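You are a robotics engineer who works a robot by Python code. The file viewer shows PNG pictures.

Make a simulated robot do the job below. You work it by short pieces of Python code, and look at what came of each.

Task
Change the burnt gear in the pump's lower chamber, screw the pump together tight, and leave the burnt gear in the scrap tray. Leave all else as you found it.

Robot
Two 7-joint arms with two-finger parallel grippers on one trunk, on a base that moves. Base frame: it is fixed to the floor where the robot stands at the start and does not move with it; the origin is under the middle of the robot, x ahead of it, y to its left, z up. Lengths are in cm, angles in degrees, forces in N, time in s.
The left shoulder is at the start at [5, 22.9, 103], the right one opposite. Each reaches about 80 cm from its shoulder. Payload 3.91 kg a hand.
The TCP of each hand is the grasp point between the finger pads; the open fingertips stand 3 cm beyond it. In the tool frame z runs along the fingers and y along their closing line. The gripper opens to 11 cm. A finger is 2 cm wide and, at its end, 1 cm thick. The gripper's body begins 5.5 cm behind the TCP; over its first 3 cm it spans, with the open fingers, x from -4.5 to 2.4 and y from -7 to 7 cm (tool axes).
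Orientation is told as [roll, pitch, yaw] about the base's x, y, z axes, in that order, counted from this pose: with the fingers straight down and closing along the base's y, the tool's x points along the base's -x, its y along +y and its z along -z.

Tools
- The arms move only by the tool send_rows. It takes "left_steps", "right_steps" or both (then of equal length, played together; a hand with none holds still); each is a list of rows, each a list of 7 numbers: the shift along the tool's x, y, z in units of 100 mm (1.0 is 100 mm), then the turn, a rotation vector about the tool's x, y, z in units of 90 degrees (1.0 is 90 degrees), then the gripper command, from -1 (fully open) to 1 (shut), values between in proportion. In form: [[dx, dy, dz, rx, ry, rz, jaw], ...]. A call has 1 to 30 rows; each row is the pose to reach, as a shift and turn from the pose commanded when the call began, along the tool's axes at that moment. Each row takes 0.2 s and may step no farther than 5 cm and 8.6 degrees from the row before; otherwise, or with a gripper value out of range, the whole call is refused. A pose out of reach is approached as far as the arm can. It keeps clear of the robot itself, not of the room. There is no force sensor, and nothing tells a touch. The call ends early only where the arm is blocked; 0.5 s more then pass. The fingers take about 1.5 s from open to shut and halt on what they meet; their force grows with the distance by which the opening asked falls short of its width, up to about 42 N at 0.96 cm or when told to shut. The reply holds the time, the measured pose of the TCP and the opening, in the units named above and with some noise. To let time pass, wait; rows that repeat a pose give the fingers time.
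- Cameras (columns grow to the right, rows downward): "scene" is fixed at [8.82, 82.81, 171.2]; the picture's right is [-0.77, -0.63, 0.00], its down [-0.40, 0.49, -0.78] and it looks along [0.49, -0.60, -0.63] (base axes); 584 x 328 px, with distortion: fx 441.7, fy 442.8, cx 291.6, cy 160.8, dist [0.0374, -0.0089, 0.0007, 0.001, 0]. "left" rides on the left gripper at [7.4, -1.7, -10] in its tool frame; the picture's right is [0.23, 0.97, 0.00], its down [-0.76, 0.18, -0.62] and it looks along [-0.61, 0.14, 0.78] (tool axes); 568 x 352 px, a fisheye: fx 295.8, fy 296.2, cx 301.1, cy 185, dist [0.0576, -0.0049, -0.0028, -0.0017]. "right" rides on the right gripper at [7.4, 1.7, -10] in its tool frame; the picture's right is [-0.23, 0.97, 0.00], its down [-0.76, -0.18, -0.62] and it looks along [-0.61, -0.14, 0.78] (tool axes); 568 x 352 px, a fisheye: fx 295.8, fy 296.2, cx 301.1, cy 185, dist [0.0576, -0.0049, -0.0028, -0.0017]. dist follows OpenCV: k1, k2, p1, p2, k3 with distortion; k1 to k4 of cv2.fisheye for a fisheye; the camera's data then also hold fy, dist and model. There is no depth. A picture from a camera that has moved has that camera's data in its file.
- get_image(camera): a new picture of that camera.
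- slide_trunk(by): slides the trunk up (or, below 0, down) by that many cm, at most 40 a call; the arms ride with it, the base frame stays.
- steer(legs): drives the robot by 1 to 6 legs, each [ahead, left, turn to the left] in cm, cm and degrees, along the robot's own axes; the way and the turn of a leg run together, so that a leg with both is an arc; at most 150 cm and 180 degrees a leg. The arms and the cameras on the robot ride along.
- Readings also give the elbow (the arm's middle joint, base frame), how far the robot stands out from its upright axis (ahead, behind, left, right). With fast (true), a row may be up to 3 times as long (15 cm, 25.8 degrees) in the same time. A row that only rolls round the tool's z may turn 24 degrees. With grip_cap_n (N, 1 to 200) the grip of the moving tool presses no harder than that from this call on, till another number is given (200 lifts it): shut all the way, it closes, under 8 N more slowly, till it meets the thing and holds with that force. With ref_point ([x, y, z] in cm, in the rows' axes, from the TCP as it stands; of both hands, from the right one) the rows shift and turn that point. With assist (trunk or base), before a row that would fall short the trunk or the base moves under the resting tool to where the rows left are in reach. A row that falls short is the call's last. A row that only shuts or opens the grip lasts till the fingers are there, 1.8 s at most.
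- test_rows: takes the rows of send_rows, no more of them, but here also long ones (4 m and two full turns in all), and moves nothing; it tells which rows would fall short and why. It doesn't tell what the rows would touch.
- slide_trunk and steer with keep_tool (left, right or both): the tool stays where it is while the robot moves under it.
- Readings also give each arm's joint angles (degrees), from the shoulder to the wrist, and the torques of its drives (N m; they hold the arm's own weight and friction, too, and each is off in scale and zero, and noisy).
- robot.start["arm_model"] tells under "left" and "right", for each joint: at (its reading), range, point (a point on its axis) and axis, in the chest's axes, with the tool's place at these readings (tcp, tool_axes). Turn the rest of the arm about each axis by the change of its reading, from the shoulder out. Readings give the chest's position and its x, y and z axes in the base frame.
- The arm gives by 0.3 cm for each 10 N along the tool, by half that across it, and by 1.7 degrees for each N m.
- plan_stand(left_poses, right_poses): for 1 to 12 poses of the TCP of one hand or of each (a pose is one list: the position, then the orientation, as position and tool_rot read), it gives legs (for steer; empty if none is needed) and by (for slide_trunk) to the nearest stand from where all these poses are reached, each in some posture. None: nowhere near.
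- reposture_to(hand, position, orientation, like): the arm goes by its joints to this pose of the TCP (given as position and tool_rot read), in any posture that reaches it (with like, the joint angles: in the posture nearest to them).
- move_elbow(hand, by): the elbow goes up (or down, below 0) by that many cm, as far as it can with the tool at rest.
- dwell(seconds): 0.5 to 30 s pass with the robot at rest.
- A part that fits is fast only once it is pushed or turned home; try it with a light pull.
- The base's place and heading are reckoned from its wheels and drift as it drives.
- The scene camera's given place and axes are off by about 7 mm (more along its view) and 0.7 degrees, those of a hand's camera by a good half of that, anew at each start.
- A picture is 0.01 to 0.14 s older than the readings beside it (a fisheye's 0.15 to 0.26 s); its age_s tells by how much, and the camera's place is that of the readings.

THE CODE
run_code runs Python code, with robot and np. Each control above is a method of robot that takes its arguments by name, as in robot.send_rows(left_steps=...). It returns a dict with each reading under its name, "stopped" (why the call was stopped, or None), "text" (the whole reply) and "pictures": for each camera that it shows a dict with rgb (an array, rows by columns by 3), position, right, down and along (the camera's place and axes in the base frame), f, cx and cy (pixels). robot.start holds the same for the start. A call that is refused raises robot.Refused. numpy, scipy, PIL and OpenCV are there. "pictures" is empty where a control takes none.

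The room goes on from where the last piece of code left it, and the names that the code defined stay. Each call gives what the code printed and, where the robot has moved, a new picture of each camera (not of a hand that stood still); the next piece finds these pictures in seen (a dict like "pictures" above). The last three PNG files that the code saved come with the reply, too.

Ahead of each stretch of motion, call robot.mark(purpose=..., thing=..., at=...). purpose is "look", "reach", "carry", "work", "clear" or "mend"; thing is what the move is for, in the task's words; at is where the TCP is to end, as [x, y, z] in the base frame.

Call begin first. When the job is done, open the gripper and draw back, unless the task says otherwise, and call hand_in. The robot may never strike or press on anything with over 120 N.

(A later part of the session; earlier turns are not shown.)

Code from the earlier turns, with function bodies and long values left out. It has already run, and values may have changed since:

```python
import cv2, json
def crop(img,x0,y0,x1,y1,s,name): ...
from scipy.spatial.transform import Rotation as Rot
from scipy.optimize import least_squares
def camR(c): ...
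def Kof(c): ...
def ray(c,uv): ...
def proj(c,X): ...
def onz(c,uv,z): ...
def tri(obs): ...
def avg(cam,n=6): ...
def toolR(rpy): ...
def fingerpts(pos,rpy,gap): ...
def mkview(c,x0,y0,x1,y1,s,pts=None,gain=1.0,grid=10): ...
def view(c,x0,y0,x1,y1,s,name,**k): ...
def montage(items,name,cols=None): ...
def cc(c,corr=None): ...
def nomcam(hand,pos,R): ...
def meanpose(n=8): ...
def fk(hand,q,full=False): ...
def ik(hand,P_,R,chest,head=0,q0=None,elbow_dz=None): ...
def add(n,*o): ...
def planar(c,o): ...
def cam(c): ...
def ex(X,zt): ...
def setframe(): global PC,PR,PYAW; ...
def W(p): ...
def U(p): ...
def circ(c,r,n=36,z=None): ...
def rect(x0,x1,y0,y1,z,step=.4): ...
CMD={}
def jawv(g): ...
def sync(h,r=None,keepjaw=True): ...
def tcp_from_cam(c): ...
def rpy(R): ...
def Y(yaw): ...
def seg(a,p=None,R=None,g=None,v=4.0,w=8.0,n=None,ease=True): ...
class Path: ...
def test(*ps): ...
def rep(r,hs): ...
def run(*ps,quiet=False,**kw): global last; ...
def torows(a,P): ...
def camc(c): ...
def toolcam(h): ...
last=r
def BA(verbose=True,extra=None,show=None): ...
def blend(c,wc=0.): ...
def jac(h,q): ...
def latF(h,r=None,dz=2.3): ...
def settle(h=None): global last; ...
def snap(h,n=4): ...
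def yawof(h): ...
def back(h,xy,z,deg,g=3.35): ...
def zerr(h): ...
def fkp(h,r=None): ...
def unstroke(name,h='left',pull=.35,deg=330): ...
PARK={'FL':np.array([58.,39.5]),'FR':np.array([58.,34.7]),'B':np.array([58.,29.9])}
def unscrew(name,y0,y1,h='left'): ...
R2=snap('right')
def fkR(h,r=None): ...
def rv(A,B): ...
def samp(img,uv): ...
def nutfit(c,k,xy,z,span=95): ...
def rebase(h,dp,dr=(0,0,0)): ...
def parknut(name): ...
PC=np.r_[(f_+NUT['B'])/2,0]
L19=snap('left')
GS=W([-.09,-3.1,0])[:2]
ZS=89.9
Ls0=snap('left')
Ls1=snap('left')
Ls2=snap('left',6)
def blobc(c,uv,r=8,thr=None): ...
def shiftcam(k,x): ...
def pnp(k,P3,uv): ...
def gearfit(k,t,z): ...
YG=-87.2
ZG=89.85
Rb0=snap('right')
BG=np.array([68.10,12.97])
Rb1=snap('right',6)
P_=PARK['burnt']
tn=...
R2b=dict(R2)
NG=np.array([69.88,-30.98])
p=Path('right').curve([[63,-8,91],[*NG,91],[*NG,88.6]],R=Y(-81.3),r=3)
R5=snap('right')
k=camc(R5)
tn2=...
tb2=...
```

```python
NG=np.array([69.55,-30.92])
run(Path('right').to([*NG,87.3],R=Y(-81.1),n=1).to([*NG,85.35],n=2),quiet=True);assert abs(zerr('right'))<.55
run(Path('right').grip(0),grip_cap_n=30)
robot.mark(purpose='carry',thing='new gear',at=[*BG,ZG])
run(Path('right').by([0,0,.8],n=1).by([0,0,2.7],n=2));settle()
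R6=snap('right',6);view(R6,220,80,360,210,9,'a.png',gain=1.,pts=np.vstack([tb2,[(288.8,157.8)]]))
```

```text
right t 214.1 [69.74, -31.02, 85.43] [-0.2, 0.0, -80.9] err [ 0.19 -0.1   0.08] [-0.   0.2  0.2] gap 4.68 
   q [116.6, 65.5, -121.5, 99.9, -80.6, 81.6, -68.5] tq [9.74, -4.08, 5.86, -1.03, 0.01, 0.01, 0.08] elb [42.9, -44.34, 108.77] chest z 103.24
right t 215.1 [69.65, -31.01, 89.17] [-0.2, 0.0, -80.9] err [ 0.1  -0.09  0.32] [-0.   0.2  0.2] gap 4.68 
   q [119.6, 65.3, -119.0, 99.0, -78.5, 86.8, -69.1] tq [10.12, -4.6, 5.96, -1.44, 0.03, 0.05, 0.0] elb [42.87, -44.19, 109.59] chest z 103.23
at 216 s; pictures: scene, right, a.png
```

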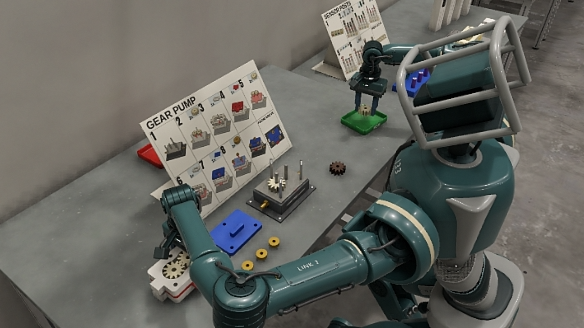

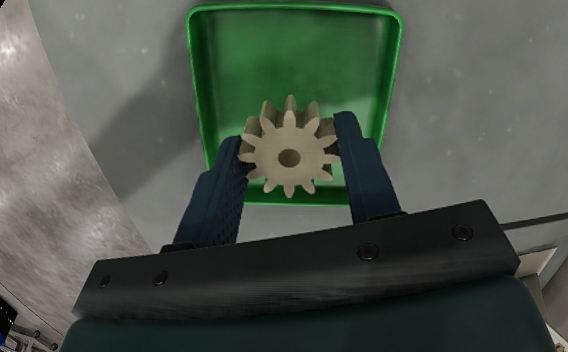

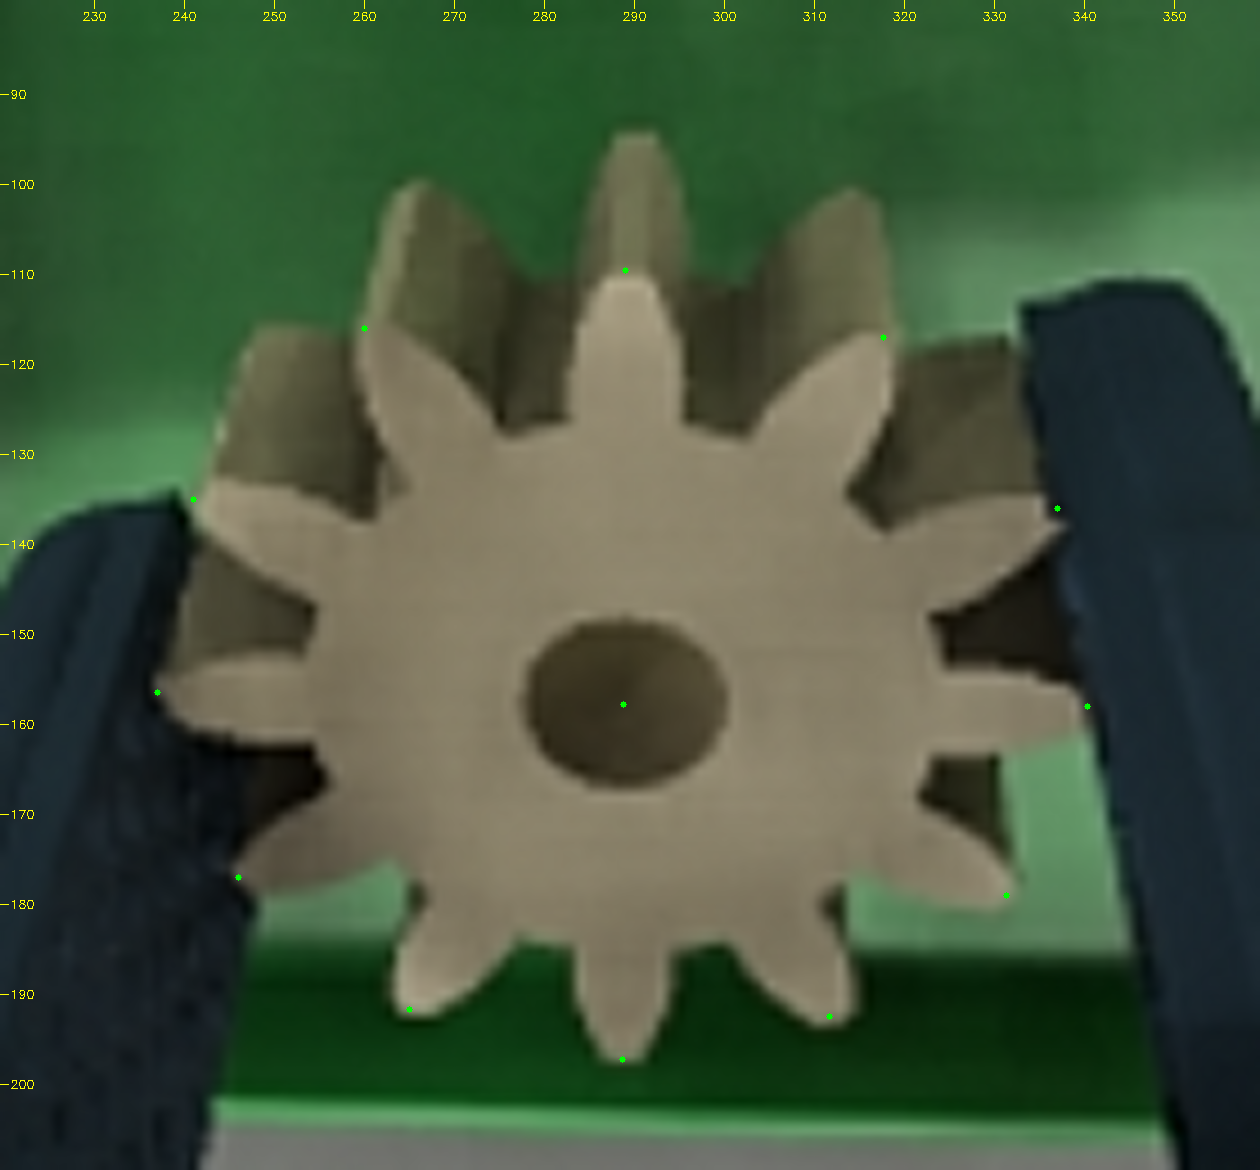

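```python
p=Path('right').curve([[69.3,-22,90.5],[68.3,-3,92],[68.2,5,99],[*BG,99],[*BG,97.3]],R=Y(YG),v=3,r=2.5)
run(p);assert last['right_finger_gap']>4
run(Path('right').to([*BG,ZG+6.0],n=2));settle()
R7=snap('right',6)
def gray(c): return cv2.cvtColor(c['rgb'],cv2.COLOR_RGB2GRAY).astype(np.float32)
def track(a,b,uv,r=10,s=8):
    A=gray(a);B=gray(b);u,v=int(uv[0]),int(uv[1])
    T=A[v-r:v+r+1,u-r:u+r+1];y0=max(0,v-r-s);x0=max(0,u-r-s);Sx=B[y0:v+r+s+1,x0:u+r+s+1]
    f=4;T=cv2.resize(T,None,fx=f,fy=f,interpolation=cv2.INTER_CUBIC);Sx=cv2.resize(Sx,None,fx=f,fy=f,interpolation=cv2.INTER_CUBIC)
    m=cv2.matchTemplate(Sx,T,cv2.TM_CCOEFF_NORMED);_,mx,_,(i,j)=cv2.minMaxLoc(m)
    def par(a,b,c): return .5*(a-c)/(a-2*b+c) if a-2*b+c!=0 else 0
    di=par(*m[j,i-1:i+2]) if 0<i<m.shape[1]-1 else 0;dj=par(*m[j-1:j+2,i]) if 0<j<m.shape[0]-1 else 0
    return np.array([(i+di)/f+x0-(u-r),(j+dj)/f+y0-(v-r)]),mx
def relshift(a,b,feats,dof=(0,1,2,3)):
    # where the hand of picture b is, against that of picture a: features are (uv,z)
    k=camc(a);P3=[];uv=[]
    for u,z in feats:
        d,m=track(a,b,u);print('  ',u,d.round(2),round(m,2))
        if m>.75: P3.append(onz(k,u,z) if np.isscalar(z) else k['position']+ray(k,u)*z[0]);uv.append(np.array(u)+d)
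    x,res=pnp(k,np.array(P3),np.array(uv));print('shift',x.round(3),'res',np.abs(res).max());return x
x=relshift(Rb1,R7,[((270,54),91.6),((356,92),93.68),((175,33),93.68),((243,40),88.3),((307,40),88.3),((275,14),88.3),((218,12),86.45),((337,54),86.45)])
montage([(Rb1,150,0,400,210,3,dict(gain=1.3)),(R7,150,0,400,210,3,dict(gain=1.3))],'a.png')
```

```text
right t 220.0 [68.15, 12.95, 97.39] [0.0, -0.3, -86.9] err [ 0.05 -0.02  0.09] [-0.3 -0.   0.3] gap 4.68 
   q [119.3, -0.2, -103.4, 76.3, -58.3, 85.4, -21.5] tq [13.13, 3.18, 4.88, -2.88, -0.09, -0.06, 0.05] elb [56.99, -14.87, 117.74] chest z 103.17
right t 220.9 [68.09, 12.96, 95.96] [0.0, -0.3, -86.9] err [-0.01 -0.01  0.11] [-0.3 -0.   0.3] gap 4.68 
   q [118.2, -0.1, -104.2, 77.6, -59.4, 83.8, -20.9] tq [13.45, 3.0, 5.11, -3.22, 0.05, 0.06, 0.0] elb [57.4, -15.08, 116.94] chest z 103.17
   (270, 54) [-0.87 -0.38] 0.93
   (356, 92) [-0.98  0.06] 0.96
   (175, 33) [-1.12 -1.28] 0.98
   (243, 40) [-0.6  -0.75] 0.96
   (307, 40) [-0.48 -0.06] 0.91
   (275, 14) [-0.33 -0.4 ] 0.98
   (218, 12) [-0.45 -0.87] 0.98
   (337, 54) [-0.2   0.66] 0.95
shift [ 0.005 -0.024 -0.041  0.347] res 0.6
at 221 s; pictures: scene, right, a.png
```

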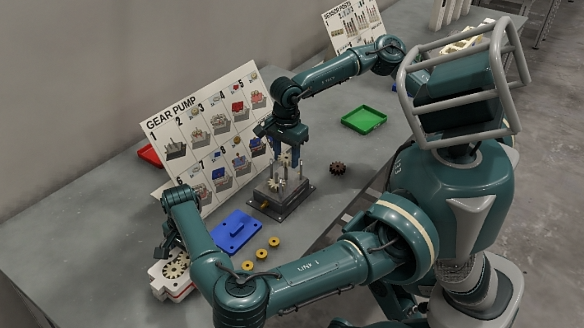

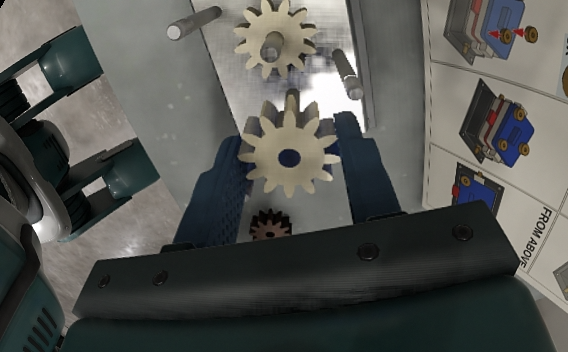

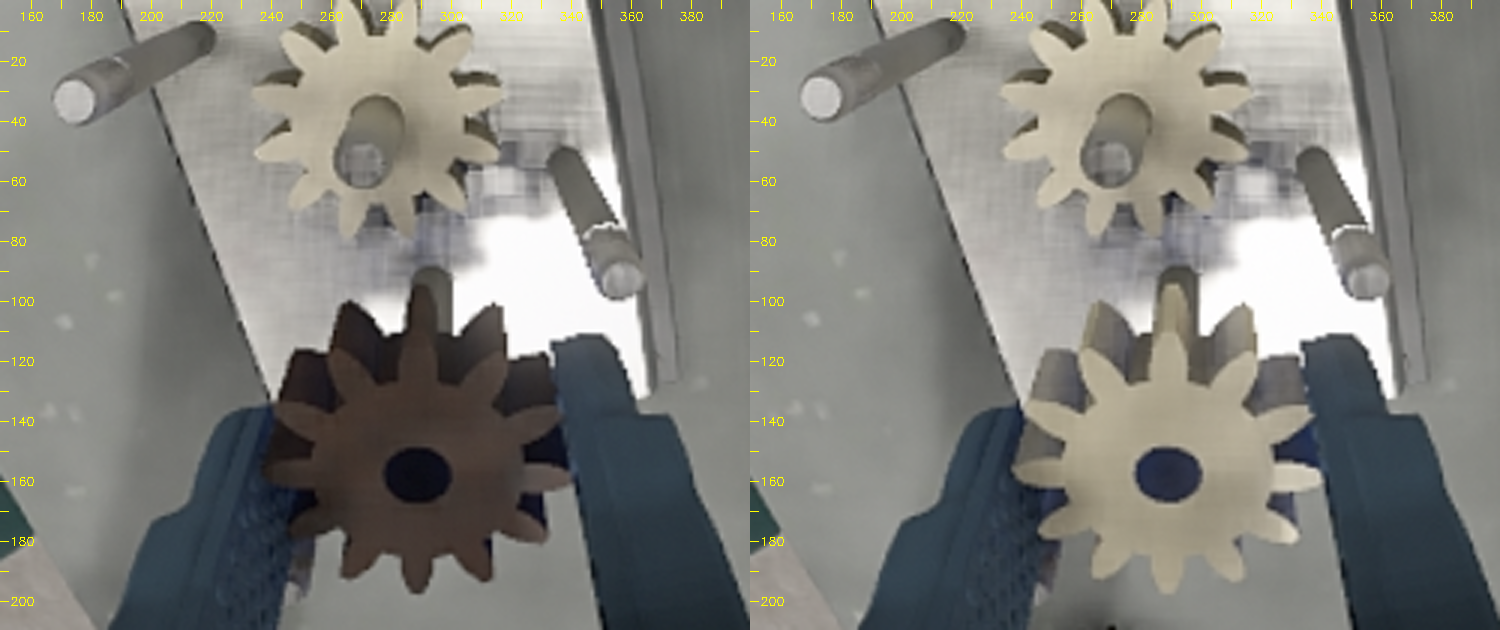

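```python
robot.mark(purpose='work',thing='new gear onto its axle, in mesh',at=[*BG,ZG])
b=BG+[-.04,.02]
def ez(h): return .5*((fkp(h)-CMD[h]['p'])[2]+zerr(h))
e0=ez('right');print('e0',e0)
for z,v in ((94.3,.8),(91.2,1.05),(89.72,.75)):
    run(Path('right').to([*b,z],R=Y(YG-.25),v=v),quiet=True);e=ez('right')-e0
    print(z,'dz',round(e,2),'F',latF('right').round(1),last['right_joint torques'],last['right_finger_gap'])
    if e>.3: break
settle();R8=snap('right');montage([(Rb0,190,20,400,230,3.5,dict(gain=1.5)),(R8,190,20,400,230,3.5,dict(gain=1.2))],'a.png')
```

```text
e0 0.09991009960370434
94.3 dz 0.02 F [1.5 1.5] [12.35, 2.76, 4.66, -2.75, 0.2, 0.4, -0.01] 4.68
91.2 dz -0.08 F [1.6 1.6] [12.37, 2.13, 4.46, -1.71, 0.23, 0.42, 0.06] 4.68
89.72 dz 0.15 F [1.3 1.2] [10.33, 1.07, 3.38, -1.44, 0.2, 0.32, 0.0] 4.68
at 224 s; pictures: scene, right, a.png
```

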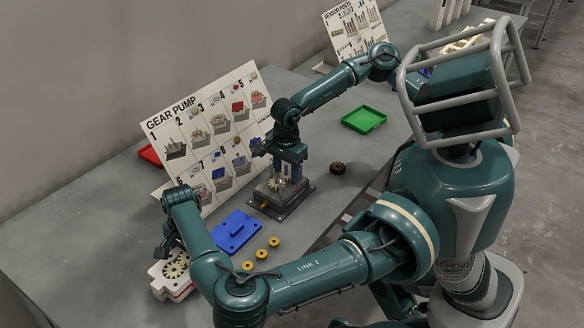

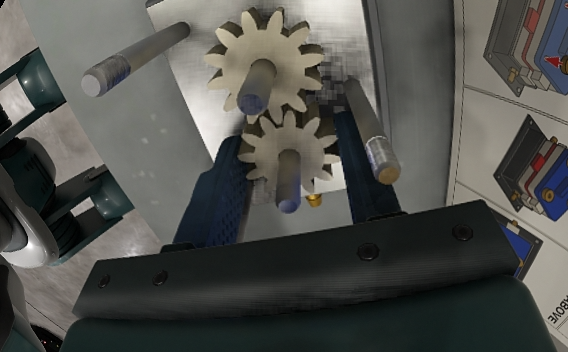

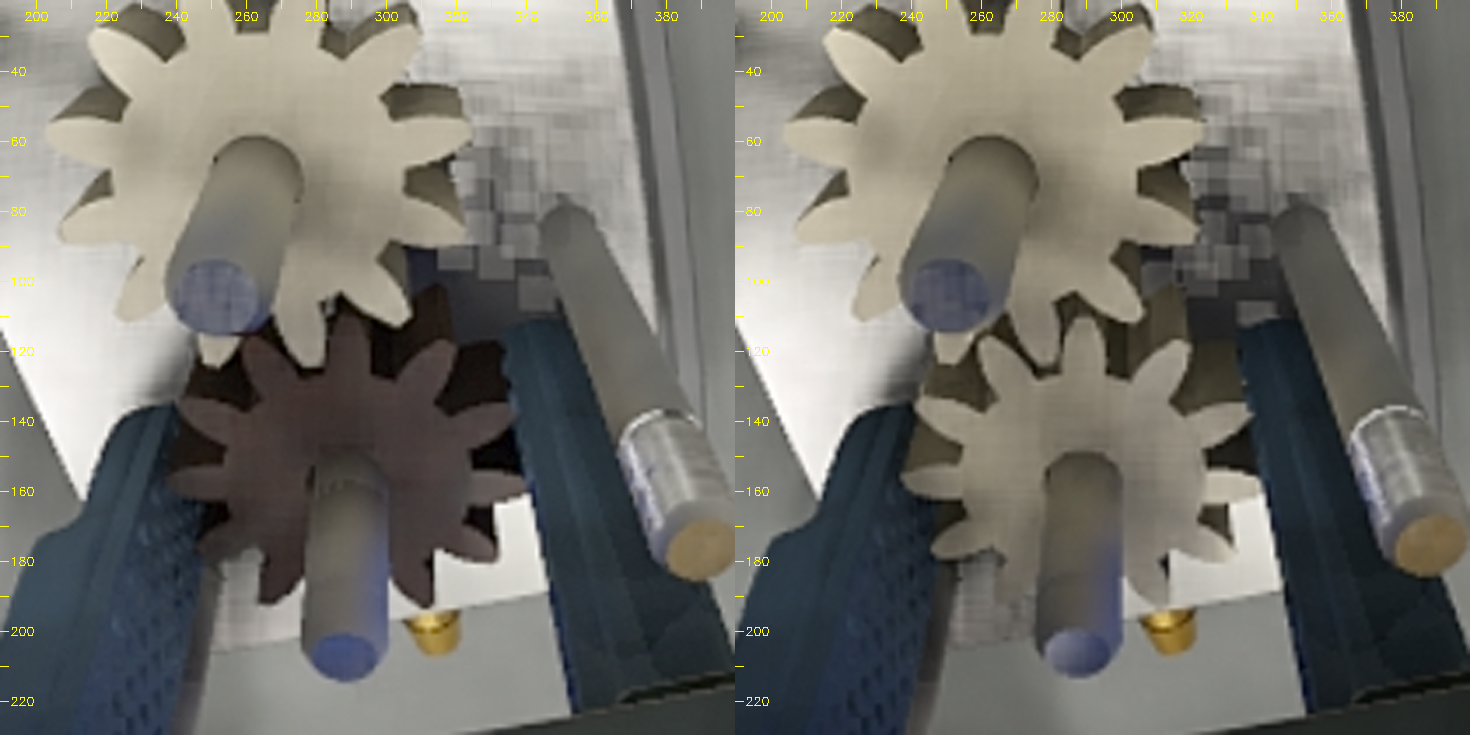

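```python
robot.mark(purpose='clear',thing='new gear',at=[*BG,98.5])
run(Path('right').grip(6.0).to([*b,92],n=1).to([*b,98.5],n=2),quiet=True)
R9=snap('right',2)
robot.mark(purpose='carry',thing='casings, red plate and upper gears of the pump',at=[*GS,ZS])
pr=Path('right').curve([[66,3,102],[56,-28,103]],R=Y(-45),v=4,r=4)
pl=Path('left').curve([[68.2,47.5,90.5],[68.2,27.5,98.8],[GS[0],GS[1],98.8]],v=2.3,r=3).to([*GS,ZS+8.0],n=2)
test(pl,pr);run(pl,pr);settle()
Ls4=snap('left',6)
view(R9,190,0,400,200,4,'b.png')
montage([(Ls2,110,0,568,300,1.6),(Ls4,110,0,568,300,1.6)],'a.png')
```

```text
every row is in reach
left t 231.1 [68.35, 12.0, 98.17] [0.2, 0.0, -87.5] err [ 0.16 -0.04  0.27] [ 0.  -0.2 -0.1] gap 9.18 
   q [124.0, 22.4, -107.7, 95.1, -59.2, 84.4, 158.9] tq [13.98, 0.99, 5.75, -3.85, -0.06, 0.17, -0.06] elb [54.21, 38.97, 118.78] chest z 103.11
right t 231.1 [56.21, -27.89, 103.3] [-0.4, -0.1, -44.9] err [0.21 0.11 0.3 ] [-0.4  0.2  0.1] gap 6.05 
   q [132.6, 76.4, -97.4, 118.8, -63.4, 114.6, -87.5] tq [6.23, -5.27, 4.41, -2.26, 0.0, 0.03, 0.01] elb [36.64, -46.6, 109.25] chest z 103.11
at 232 s; pictures: scene, right, left, b.png, a.png
```

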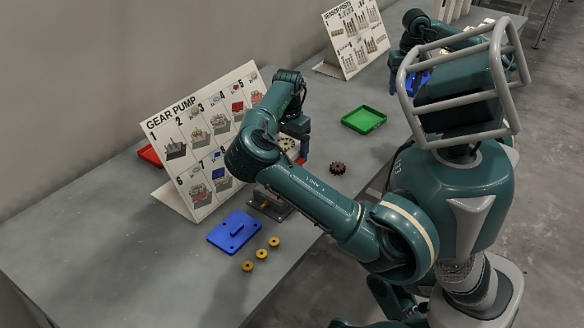

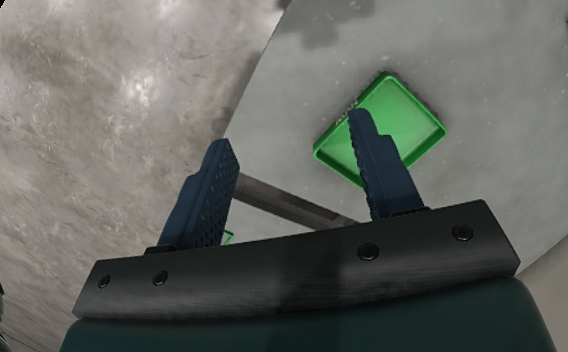

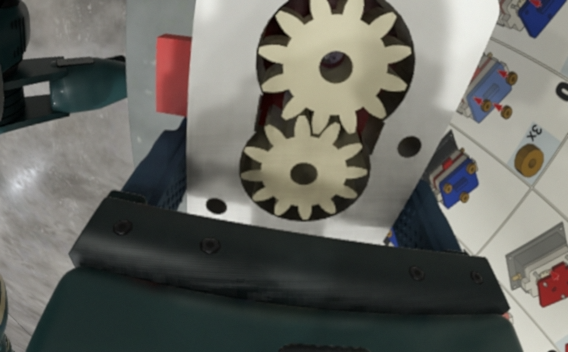

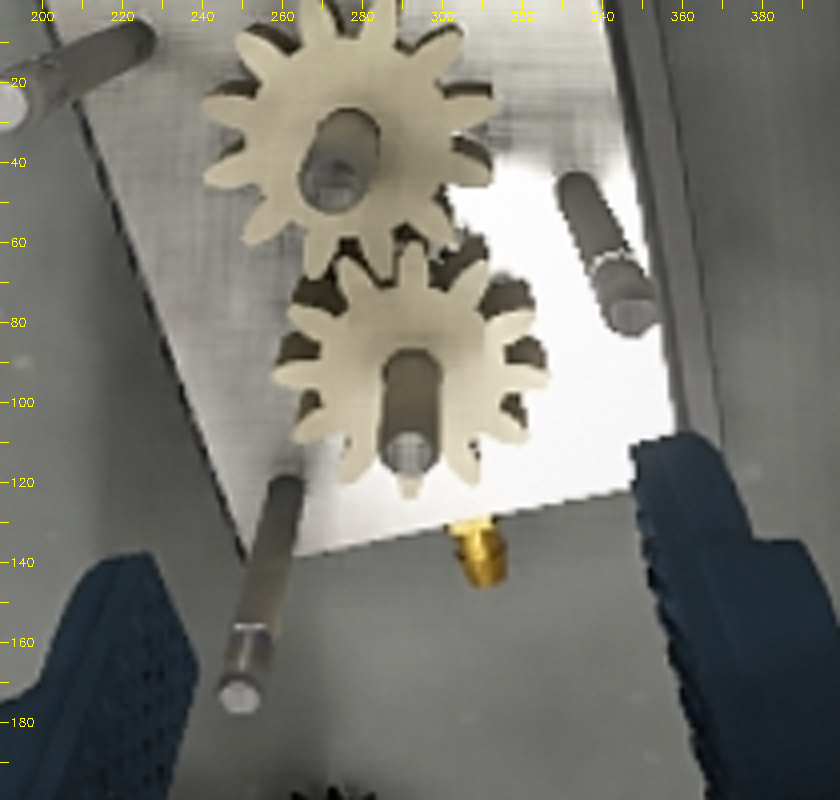

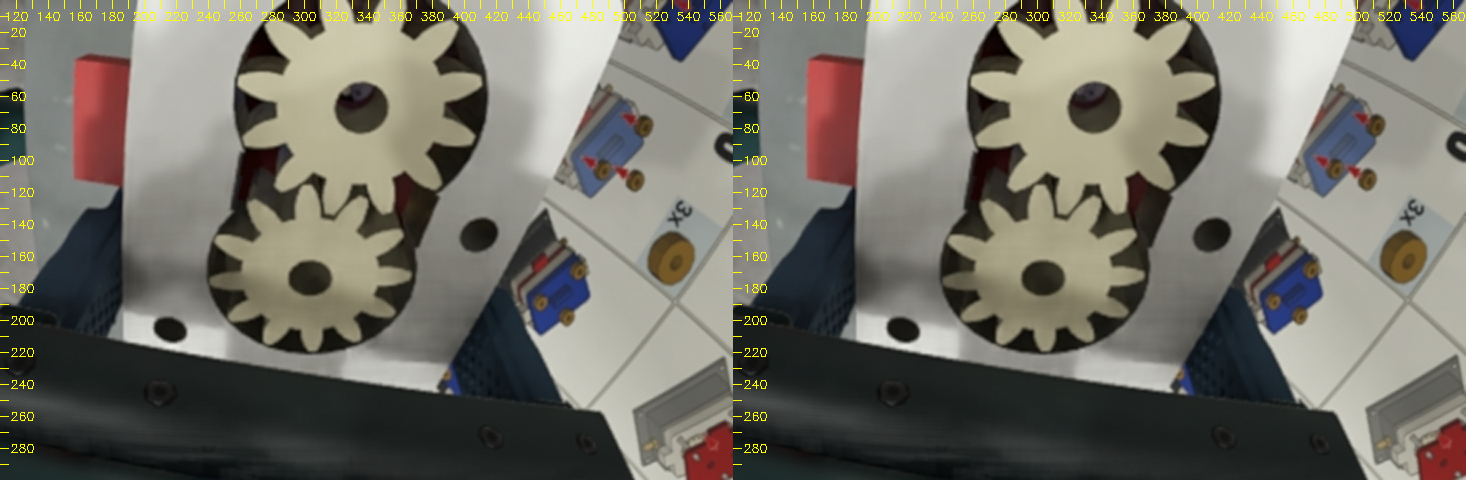

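```python
PA=np.array([78.2,37.9,81.8]);PB=np.array([80.0,-4.3,81.8]);PTOP=np.array([93.7,38.4,107.8]);pn=np.cross(PB-PA,PTOP-PA);pn/=np.linalg.norm(pn)
def onposter(k,uv):
    d=ray(k,uv);return k['position']+d*((PA-k['position'])@pn)/(d@pn)
def rel6(a,b,feats,ref,r=9):
    k=camc(a);P3=[];uv=[]
    for u,z in feats:
        d,m=track(a,b,u,r=r);print('  ',u,d.round(2),round(m,2),end=';')
        if m>.7: P3.append(onposter(k,u) if z=='p' else onz(k,u,z));uv.append(np.array(u)+d)
    P3=np.array(P3);uv=np.array(uv);ref=np.array(ref,float)
    def mv(x):
        R=Rot.from_rotvec(np.radians(x[3:])).as_matrix();o=dict(k);o['position']=R@(k['position']-ref)+ref+x[:3]
        for n in ('right','down','along'): o[n]=R@k[n]
        return o
    s=least_squares(lambda x:np.r_[(proj(mv(x),P3)-uv).ravel()/.15,x[3:]/[.2,.2,.4],x[:3]/.3],np.zeros(6),loss='soft_l1')
    print('\nshift',s.x.round(3),'sd',np.sqrt(np.diag(np.linalg.inv(s.jac.T@s.jac))).round(3),'res',(np.abs(s.fun[:-6]).max()*.15).round(2));return s.x
for u in [(335,67),(303,173),(409,146),(216,205),(162,40),(275,20)]: print('in hand',u,track(Ls2,Ls4,u,r=12))
FEAT=[((528,158),'p'),((512,82),'p'),((506,110),'p'),((490,100),'p'),((460,190),'p'),((532,188),'p'),((535,35),'p'),((520,135),'p'),((545,280),'p'),((510,255),'p'),((150,62),81.75),((147,91),81.75)]
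x=rel6(Ls2,Ls4,FEAT,[*PC[:2],94.4])
montage([(Ls2,310,40,360,90,12,dict(gain=1.8)),(Ls4,310,40,360,90,12,dict(gain=1.8))],'a.png')
```

```text
in hand (335, 67) (array([-0.05654907, -0.06658936], dtype=float32), 0.9549959897994995)
in hand (303, 173) (array([-0.02655029, -0.02853394], dtype=float32), 0.9982878565788269)
in hand (409, 146) (array([-0.01669312, -0.04095459], dtype=float32), 0.9992503523826599)
in hand (216, 205) (array([-0.02020264,  0.02134705], dtype=float32), 0.9991757869720459)
in hand (162, 40) (array([ 0.0397644 , -0.01227379], dtype=float32), 0.9982814788818359)
in hand (275, 20) (array([ 0.07269287, -0.09099865], dtype=float32), 0.9984365105628967)
   (528, 158) [-0.3  -0.98] 0.99;   (512, 82) [-0.55 -0.48] 1.0;   (506, 110) [-0.46 -0.63] 1.0;   (490, 100) [-0.38 -0.56] 0.99;   (460, 190) [-0.08 -0.86] 0.99;   (532, 188) [-0.34 -1.03] 0.99;   (535, 35) [-0.79 -0.4 ] 1.0;   (520, 135) [-0.56 -0.86] 0.99;   (545, 280) [-0.03 -1.24] 1.0;   (510, 255) [-0.09 -1.12] 1.0;   (150, 62) [ 0.29 -0.06] 0.99;   (147, 91) [ 0.11 -0.22] 0.98;
shift [-0.036 -0.027  0.078  0.115 -0.119  0.01 ] sd [0.015 0.015 0.011 0.074 0.046 0.042] res 0.11
at 232 s; pictures: a.png
```

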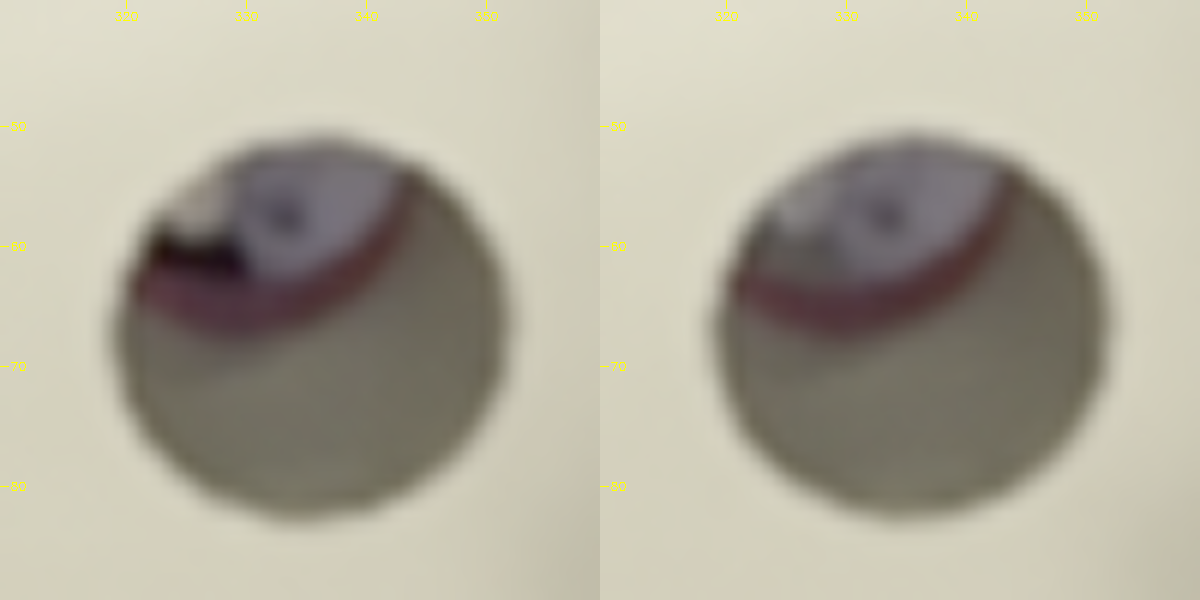

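```python
robot.mark(purpose='work',thing='casings, red plate and upper gears onto studs and axles',at=[*GS,ZS])
b=GS+[.04,.03];e0=ez('left');print('e0',e0);ims=[]
for lift,v in ((6.7,.65),(4.2,.85),(2.05,.55),(1.2,.45),(-.12,.66)):
    run(Path('left').to([*b,ZS+lift],v=v),quiet=True);e=ez('left')-e0
    c=snap('left',1);ims.append(c);d=[track(Ls4,c,u,r=12)[0] for u in [(275,25),(390,80),(255,175),(350,190),(162,40)]];dm=np.abs(d).max()
    print(lift,'dz',round(e,2),'F',latF('left').round(1),last['left_joint torques'],last['left_finger_gap'],'moved',round(dm,2))
    if e>.3 or dm>2.5: break
settle();Ls5=snap('left');montage([(Ls0,130,0,480,250,2),(Ls5,130,0,480,250,2)],'a.png')
print([track(Ls0,Ls5,u,r=12) for u in [(425,180),(303,185),(336,72)]])
```

```text
e0 0.2656665358099062
6.7 dz 0.01 F [-0.1 -1. ] [14.0, 1.42, 5.73, -3.6, -0.1, 0.18, -0.03] 9.18 moved 0.08
4.2 dz 1.19 F [-1.   2.9] [4.49, -0.9, 0.37, 0.15, 0.04, -0.65, -0.11] 9.18 moved 0.4
[(array([-6.9990234 , -0.22390747], dtype=float32), 0.5229523777961731), (array([ 0.6843872, -6.862488 ], dtype=float32), 0.7900733947753906), (array([8.       , 0.5403595]), 0.345858633518219)]
at 234 s; pictures: scene, left, a.png
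```

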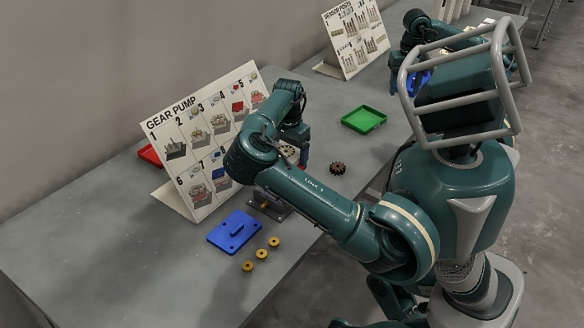

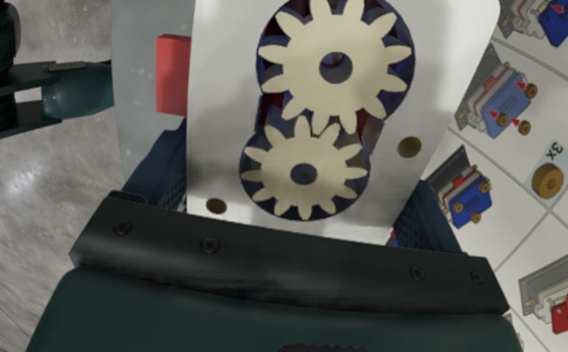

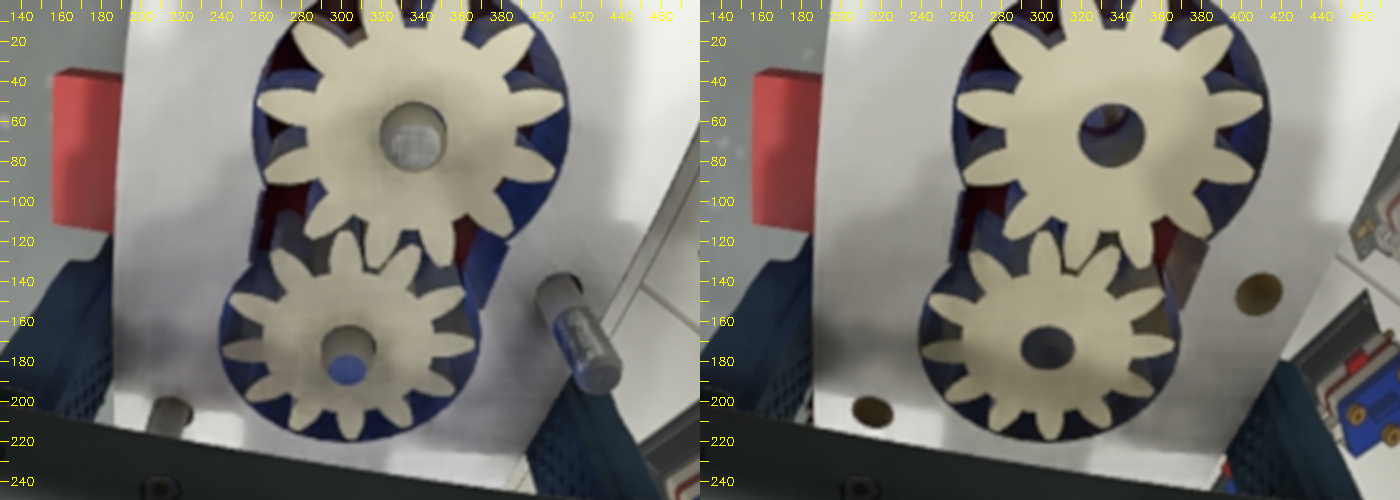

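```python
Lblk=Ls5;print(last['left_position'],last['left_tool_rot'],last['left_joint torques'],latF('left'))
robot.mark(purpose='mend',thing='red plate, caught on the stud tips',at=[*GS,ZS+5.8])
run(Path('left').to([*b,ZS+5.8],v=.8));settle();print(latF('left').round(1),ez('left')-e0)
Ls6=snap('left',6)
def posefit(a,bb,ka,kb0,ref,feats):
    # pose of picture bb by warping patches of picture a (camera ka) through their planes
    A=gray(a);B=gray(bb);kb=kb0;ref=np.array(ref,float);xs=np.zeros(6)
    def mv(x):
        R=Rot.from_rotvec(np.radians(x[3:])).as_matrix();o=dict(kb0);o['position']=R@(kb0['position']-ref)+ref+x[:3]
        for n in ('right','down','along'): o[n]=R@kb0[n]
        return o
    for it in range(2):
        kb=mv(xs);P3=[];UV=[]
        for u,z in feats:
            r=9;g=np.stack(np.meshgrid(np.arange(-r,r+1)+u[0],np.arange(-r,r+1)+u[1]),-1).reshape(-1,2).astype(float)
            d=ray(kb,g);o=kb['position']
            X=o+d*((((PA-o)@pn)/(d@pn)) if z=='p' else (z-o[2])/d[:,2])[:,None]
            ua=proj(ka,X)
            if not (vis(ua).all() and vis(g).all()): continue
            T=samp(A,ua).reshape(2*r+1,2*r+1).astype(np.float32)
            if T.std()<(6 if z=='p' else 1.2): continue
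            s=5;y0=u[1]-r-s;x0=u[0]-r-s
            if y0<0 or x0<0 or u[0]+r+s>=568: continue
            Sx=B[y0:u[1]+r+s+1,x0:u[0]+r+s+1];f=4
            m=cv2.matchTemplate(cv2.resize(Sx,None,fx=f,fy=f,interpolation=cv2.INTER_CUBIC),cv2.resize(T,None,fx=f,fy=f,interpolation=cv2.INTER_CUBIC),cv2.TM_CCOEFF_NORMED);_,mx,_,(i,j)=cv2.minMaxLoc(m)
            if mx<.85 or i in (0,m.shape[1]-1) or j in (0,m.shape[0]-1): continue
            H_=np.array([[m[j,i-1]-2*m[j,i]+m[j,i+1],(m[j+1,i+1]+m[j-1,i-1]-m[j+1,i-1]-m[j-1,i+1])/4],[0,m[j-1,i]-2*m[j,i]+m[j+1,i]]]);H_[1,0]=H_[0,1];ev=np.linalg.eigvalsh(-H_)
            if ev[0]<.12*ev[1]: continue
            dd=-np.linalg.solve(H_,[(m[j,i+1]-m[j,i-1])/2,(m[j+1,i]-m[j-1,i])/2])
            P3.append(X[len(X)//2]);UV.append(np.array(u)+(np.array([i,j])+dd)/f-s)
        P3=np.array(P3);UV=np.array(UV)
        s_=least_squares(lambda x:np.r_[(proj(mv(x),P3)-UV).ravel()/.2,x[3:]/[.15,.15,.2],x[:3]/.5],xs,loss='soft_l1');xs=s_.x
    print('n',len(P3),'shift',xs.round(3),'sd',np.sqrt(np.diag(np.linalg.inv(s_.jac.T@s_.jac))).round(3),'rms',(np.std(s_.fun[:-6])*.2).round(2));return xs
def vis(uv):
    u,v=uv[:,0],uv[:,1]
    right=(u>np.interp(v,[0,30,130,180,255,300],[503,495,450,440,487,512]))&(u<565)&(v>2)&(v<300)
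    left=(u<np.interp(v,[0,30,32,115,130,185,200],[192,190,152,152,140,112,75]))&(v<200)&(v>2)
    return right|left
GF=[((u,v),'p') for u in range(450,560,10) for v in range(15,295,10)]+[((u,v),81.75) for u in range(100,175,8) for v in range(15,150,8)]
for n,c in (('lift0',Ls0),('lift1.2',Ls1),('return',Ls4),('blocked',Lblk),('now',Ls6)):
    print(n,(c['cmd']['p']-[*GS,ZS]).round(2),end=' ');posefit(Ls2,c,camc(Ls2),camc(c),c['cmd']['p']+[0,3.1,-1.5],GF) if n!='blocked' else print()
montage([(c,310,40,360,90,9,dict(gain=1.8)) for c in (Ls2,Lblk,Ls6)],'a.png')
```

```text
[68.31, 11.96, 95.68] [0.1, 0.1, -87.5] [4.27, -1.46, -0.49, 0.11, 0.29, -0.06, -0.08] [1.15934624 0.79277137]
left t 234.6 [68.26, 12.05, 95.88] [0.1, -0.1, -87.5] err [ 0.03 -0.02  0.18] [-0.1 -0.1 -0.1] gap 9.18 
   q [122.1, 22.5, -108.8, 96.6, -61.1, 82.1, 159.8] tq [14.8, 1.31, 5.95, -3.59, -0.06, 0.23, 0.0] elb [55.24, 38.94, 118.24] chest z 102.96
[-0.1 -1.2] -0.04946363747944815
lift0 [0. 0. 0.] n 42 shift [ 0.013 -0.118 -0.035  0.088  0.344 -0.043] sd [0.016 0.006 0.008 0.075 0.045 0.035] rms 0.19
lift1.2 [0.  0.  1.2] n 54 shift [-0.001 -0.097  0.007  0.146  0.292  0.149] sd [0.015 0.007 0.005 0.064 0.043 0.031] rms 0.21
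return [0. 0. 8.] n 163 shift [-0.043  0.001  0.08  -0.142 -0.094 -0.086] sd [0.007 0.006 0.004 0.028 0.018 0.013] rms 0.21
blocked [0.04 0.03 4.2 ] 
now [0.04 0.03 5.8 ] n 114 shift [ 0.017 -0.121  0.119  0.051  0.184  0.133] sd [0.009 0.009 0.004 0.038 0.026 0.023] rms 0.7
at 235 s; pictures: scene, left, a.png
```

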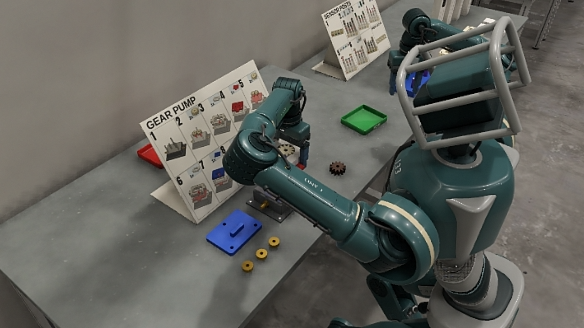

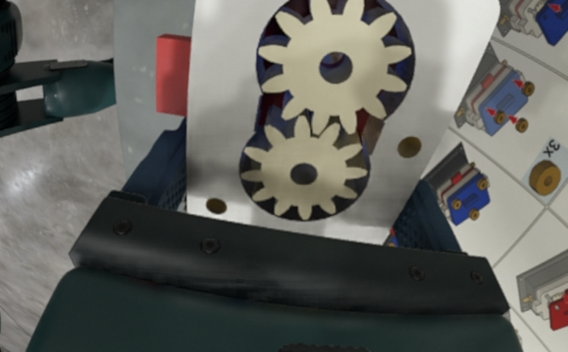

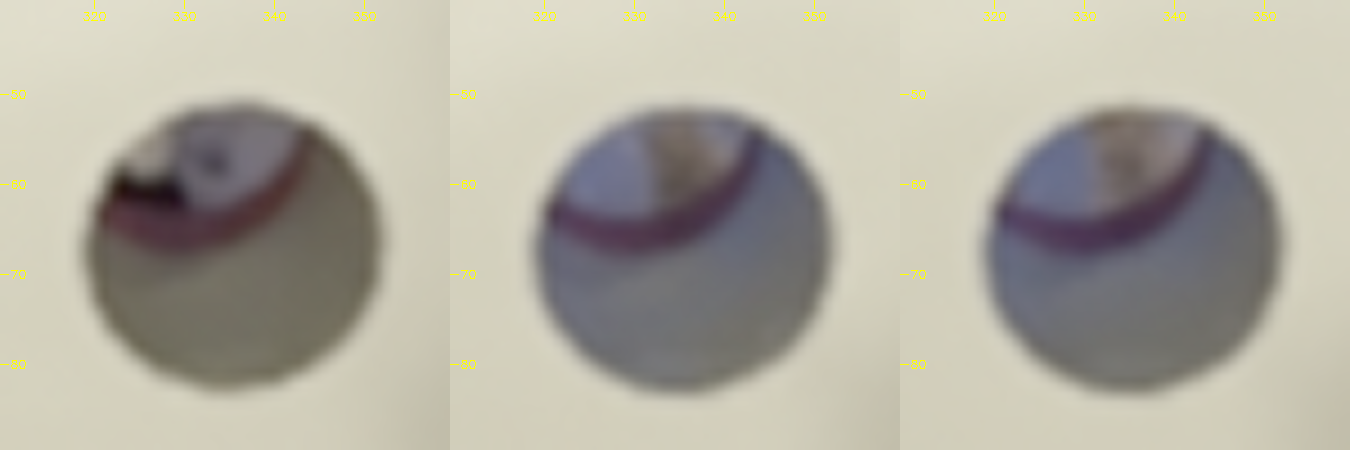

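```python
Lb=dict(Lblk);Lb['cmd']=dict(Lblk['cmd']);Lb['cmd']['p']=np.array([*b,ZS+5.5])
posefit(Ls2,Lb,camc(Ls2),camc(Lb),Lb['cmd']['p']+[0,3.1,-1.5],GF)
posefit(Ls6,Lb,camc(Ls6),camc(Lb),Lb['cmd']['p']+[0,3.1,-1.5],GF)
Lq=dict(Ls6);Lq['cmd']=dict(Ls6['cmd']);Lq['cmd']['p']=Ls6['cmd']['p']+[.02,-.1,.12]
posefit(Ls2,Lq,camc(Ls2),camc(Lq),Lq['cmd']['p']+[0,3.1,-1.5],GF)
montage([(c,385,125,445,200,6,dict(gain=1.3)) for c in (Ls0,Ls1,Lblk,Ls6)]+[(c,190,185,250,225,6,dict(gain=1.3)) for c in (Ls0,Ls1,Lblk,Ls6)],'a.png',cols=4)
```

```text
n 103 shift [ 0.001 -0.106  0.051  0.011  0.162  0.07 ] sd [0.009 0.01  0.006 0.041 0.028 0.028] rms 0.56
n 174 shift [-0.007 -0.004 -0.057  0.007  0.027 -0.009] sd [0.007 0.005 0.003 0.028 0.02  0.011] rms 0.28
n 114 shift [-0.002 -0.01  -0.002  0.031  0.184  0.1  ] sd [0.009 0.008 0.004 0.037 0.025 0.02 ] rms 0.65
at 235 s; pictures: a.png
```

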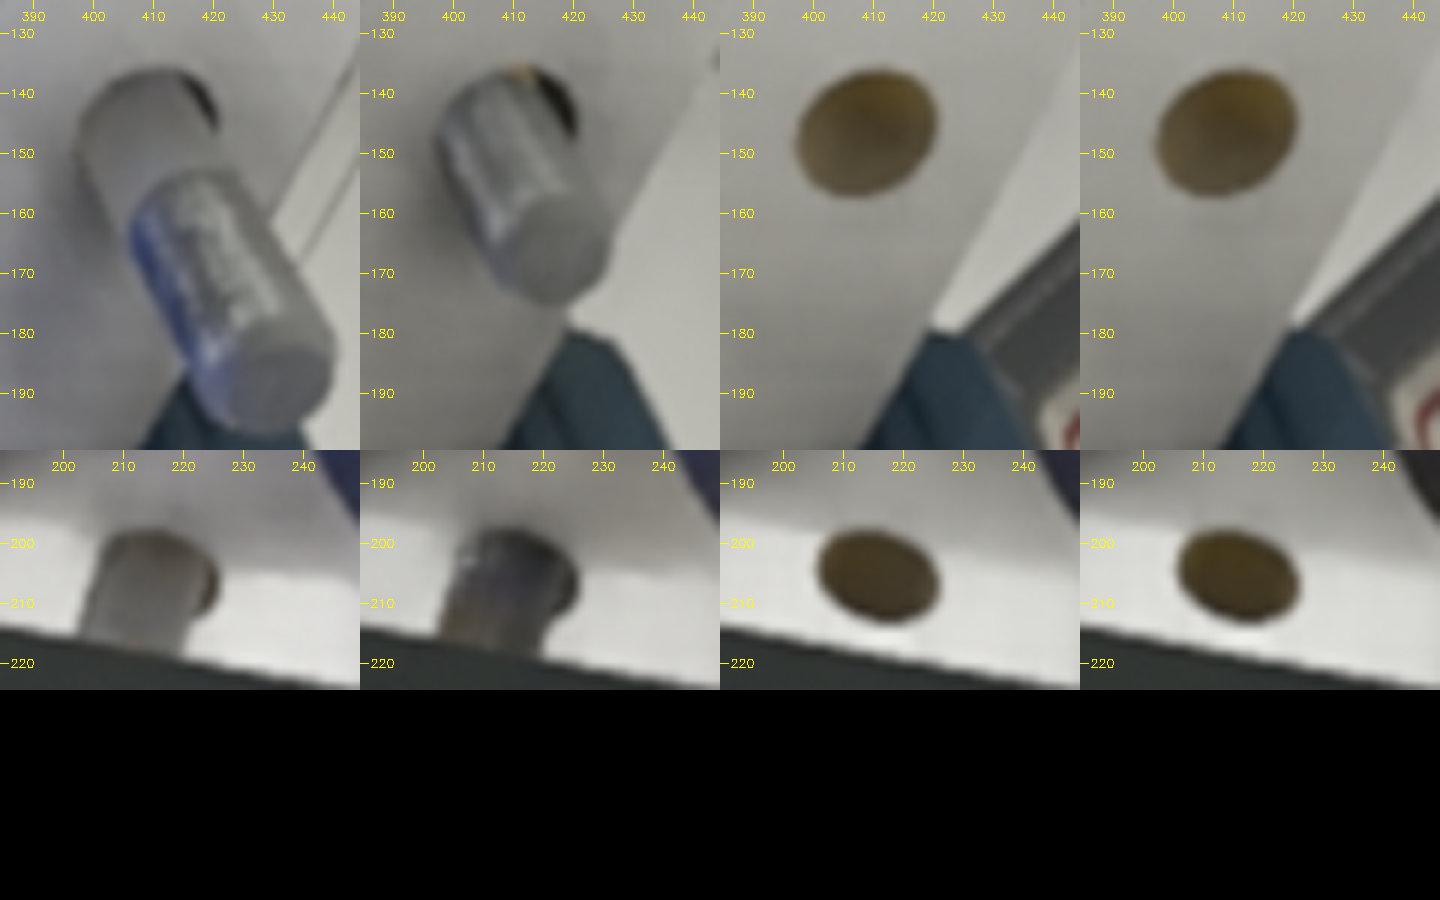

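```python
b=GS+[-.07,.03]
run(Path('left').to([*b,ZS+5.85],n=1).to([*b,ZS+5.1],n=2),quiet=True);settle()
print('dz',round(ez('left')-e0,2),'F',latF('left').round(1),last['left_joint torques'])
Ls7=snap('left',4);posefit(Ls6,Ls7,camc(Ls6),camc(Ls7),Ls7['cmd']['p']+[0,3.1,-1.5],GF)
```

```text
dz 0.04 F [ 0.1 -1. ] [14.23, 0.4, 6.01, -3.72, -0.06, 0.21, -0.03]
n 168 shift [ 0.019 -0.028  0.017  0.125  0.153 -0.023] sd [0.007 0.005 0.003 0.029 0.02  0.013] rms 0.42
at 236 s; pictures: scene, left
```

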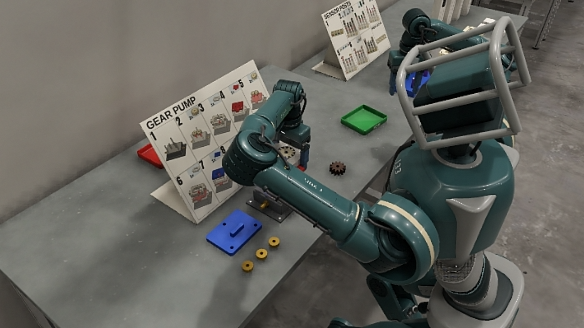

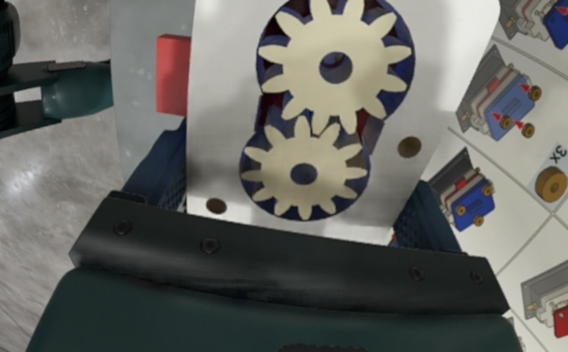

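```python
robot.mark(purpose='work',thing='casings, red plate and upper gears onto studs and axles',at=[*GS,ZS])
def lower(stages):
    for lift,v in stages:
        run(Path('left').to([*b,ZS+lift],v=v),quiet=True);e=ez('left')-e0
        c=snap('left',1);d=[track(Ls4,c,u,r=12)[0] for u in [(275,25),(390,80),(255,175),(350,190),(162,40)]];dm=np.abs(d).max()
        print(lift,'dz',round(e,2),'F',latF('left').round(1),last['left_joint torques'],last['left_finger_gap'],'moved',round(dm,2))
        if e>.22 or dm>2.5: return False
    return True
ok=lower(((4.45,.4),(2.9,.55),(2.25,.35),(1.4,.45),(-.15,.55)));print(ok)
settle();Ls5=snap('left');montage([(Ls0,130,0,480,250,2),(Ls5,130,0,480,250,2)],'a.png')
print([track(Ls0,Ls5,u,r=12) for u in [(425,180),(303,185),(336,72)]])
```

```text
4.45 dz -0.02 F [-0.3 -0.9] [14.08, 0.51, 6.01, -3.67, -0.12, 0.15, 0.02] 9.18 moved 0.4
2.9 dz 0.03 F [-0.1 -0.9] [14.33, 1.19, 6.07, -3.2, -0.09, 0.17, -0.03] 9.18 moved 0.37
2.25 dz -0.01 F [ 0.4 -3.1] [13.82, 1.21, 5.24, -2.84, -0.15, 0.65, 0.01] 9.18 moved 0.36
1.4 dz -0.03 F [ 0.4 -2.5] [14.07, 0.65, 5.43, -3.17, -0.1, 0.52, 0.05] 9.18 moved 1.28
-0.15 dz 0.02 F [ 0.6 -1.8] [13.4, 0.29, 5.14, -3.08, -0.01, 0.4, 0.0] 9.18 moved 1.34
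True
[(array([0.75787354, 2.1305695 ], dtype=float32), 0.937159538269043), (array([1.6311646, 1.9213867], dtype=float32), 0.9778167009353638), (array([1.344696, 3.197319], dtype=float32), 0.7164632678031921)]
at 241 s; pictures: scene, left, a.png
```

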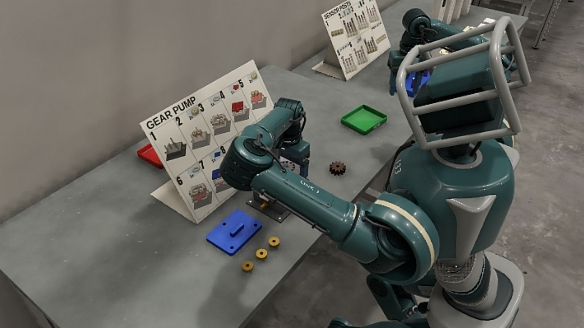

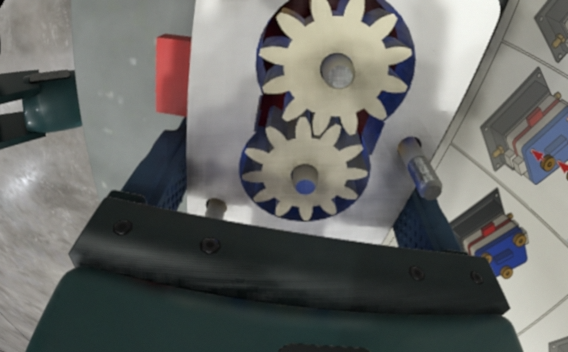

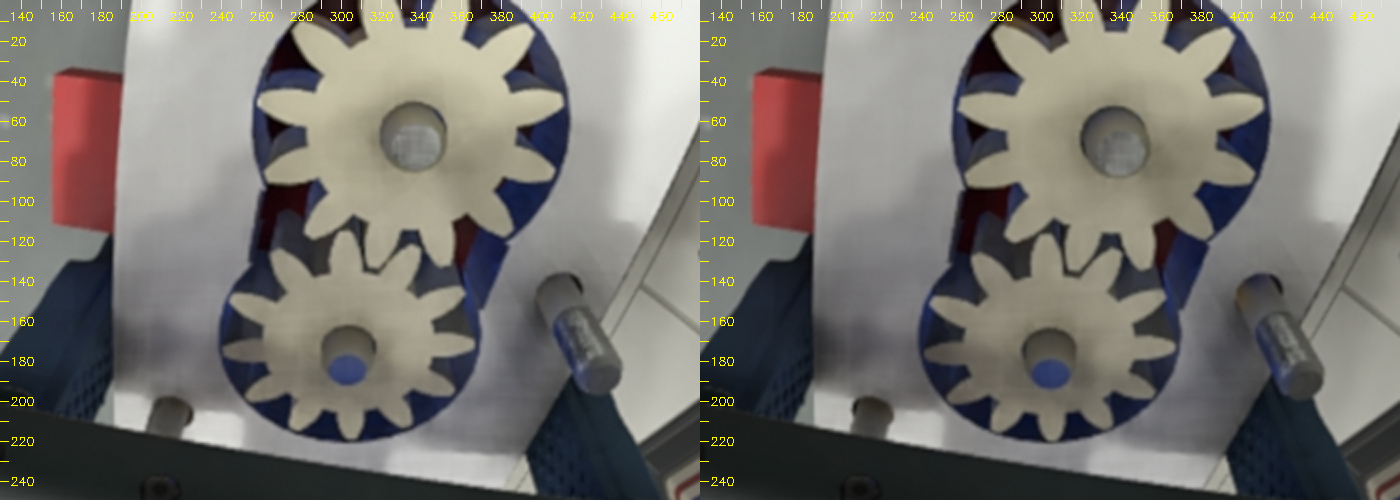

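```python
run(Path('left').to([*b,ZS-.42],n=1),quiet=True);print('dz',round(ez('left')-e0,2),last['left_joint torques'])
robot.mark(purpose='clear',thing='casings of the pump',at=[*GS,98])
run(Path('left').to([*b,ZS-.1],n=1).grip(11).to([*b,92.5],n=1).to([*b,98],n=2));settle()
L20=snap('left');k=camc(L20)
montage([(L19,200,0,420,190,3.3),(L20,200,0,420,190,3.3)],'a.png')
print([(u,track(L19,L20,u,r=9,s=5)[0].round(2)) for u in [(236,140),(376,93),(301,99),(320,30),(264,165),(303,172),(350,158),(207,58),(213,14)]])
```

```text
dz 0.28 [11.64, 0.33, 3.78, -2.01, -0.33, -0.36, 0.02]
left t 243.7 [68.18, 12.2, 98.09] [0.3, -0.1, -87.4] err [0.06 0.13 0.09] [-0.1 -0.3  0. ] gap 10.98 
   q [123.5, 22.5, -107.0, 95.1, -59.7, 84.9, 159.3] tq [11.99, 0.48, 4.76, -2.61, -0.06, -0.06, 0.0] elb [54.64, 38.92, 118.83] chest z 102.98
[((236, 140), array([1.39, 1.96], dtype=float32)), ((376, 93), array([1.17, 1.75], dtype=float32)), ((301, 99), array([0.48, 1.46], dtype=float32)), ((320, 30), array([1.21, 1.73], dtype=float32)), ((264, 165), array([0.81, 0.52], dtype=float32)), ((303, 172), array([0.73, 0.44], dtype=float32)), ((350, 158), array([0.93, 0.28], dtype=float32)), ((207, 58), array([0.34, 0.58], dtype=float32)), ((213, 14), array([0.15, 0.5 ], dtype=float32))]
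at 244 s; pictures: scene, left, a.png
```

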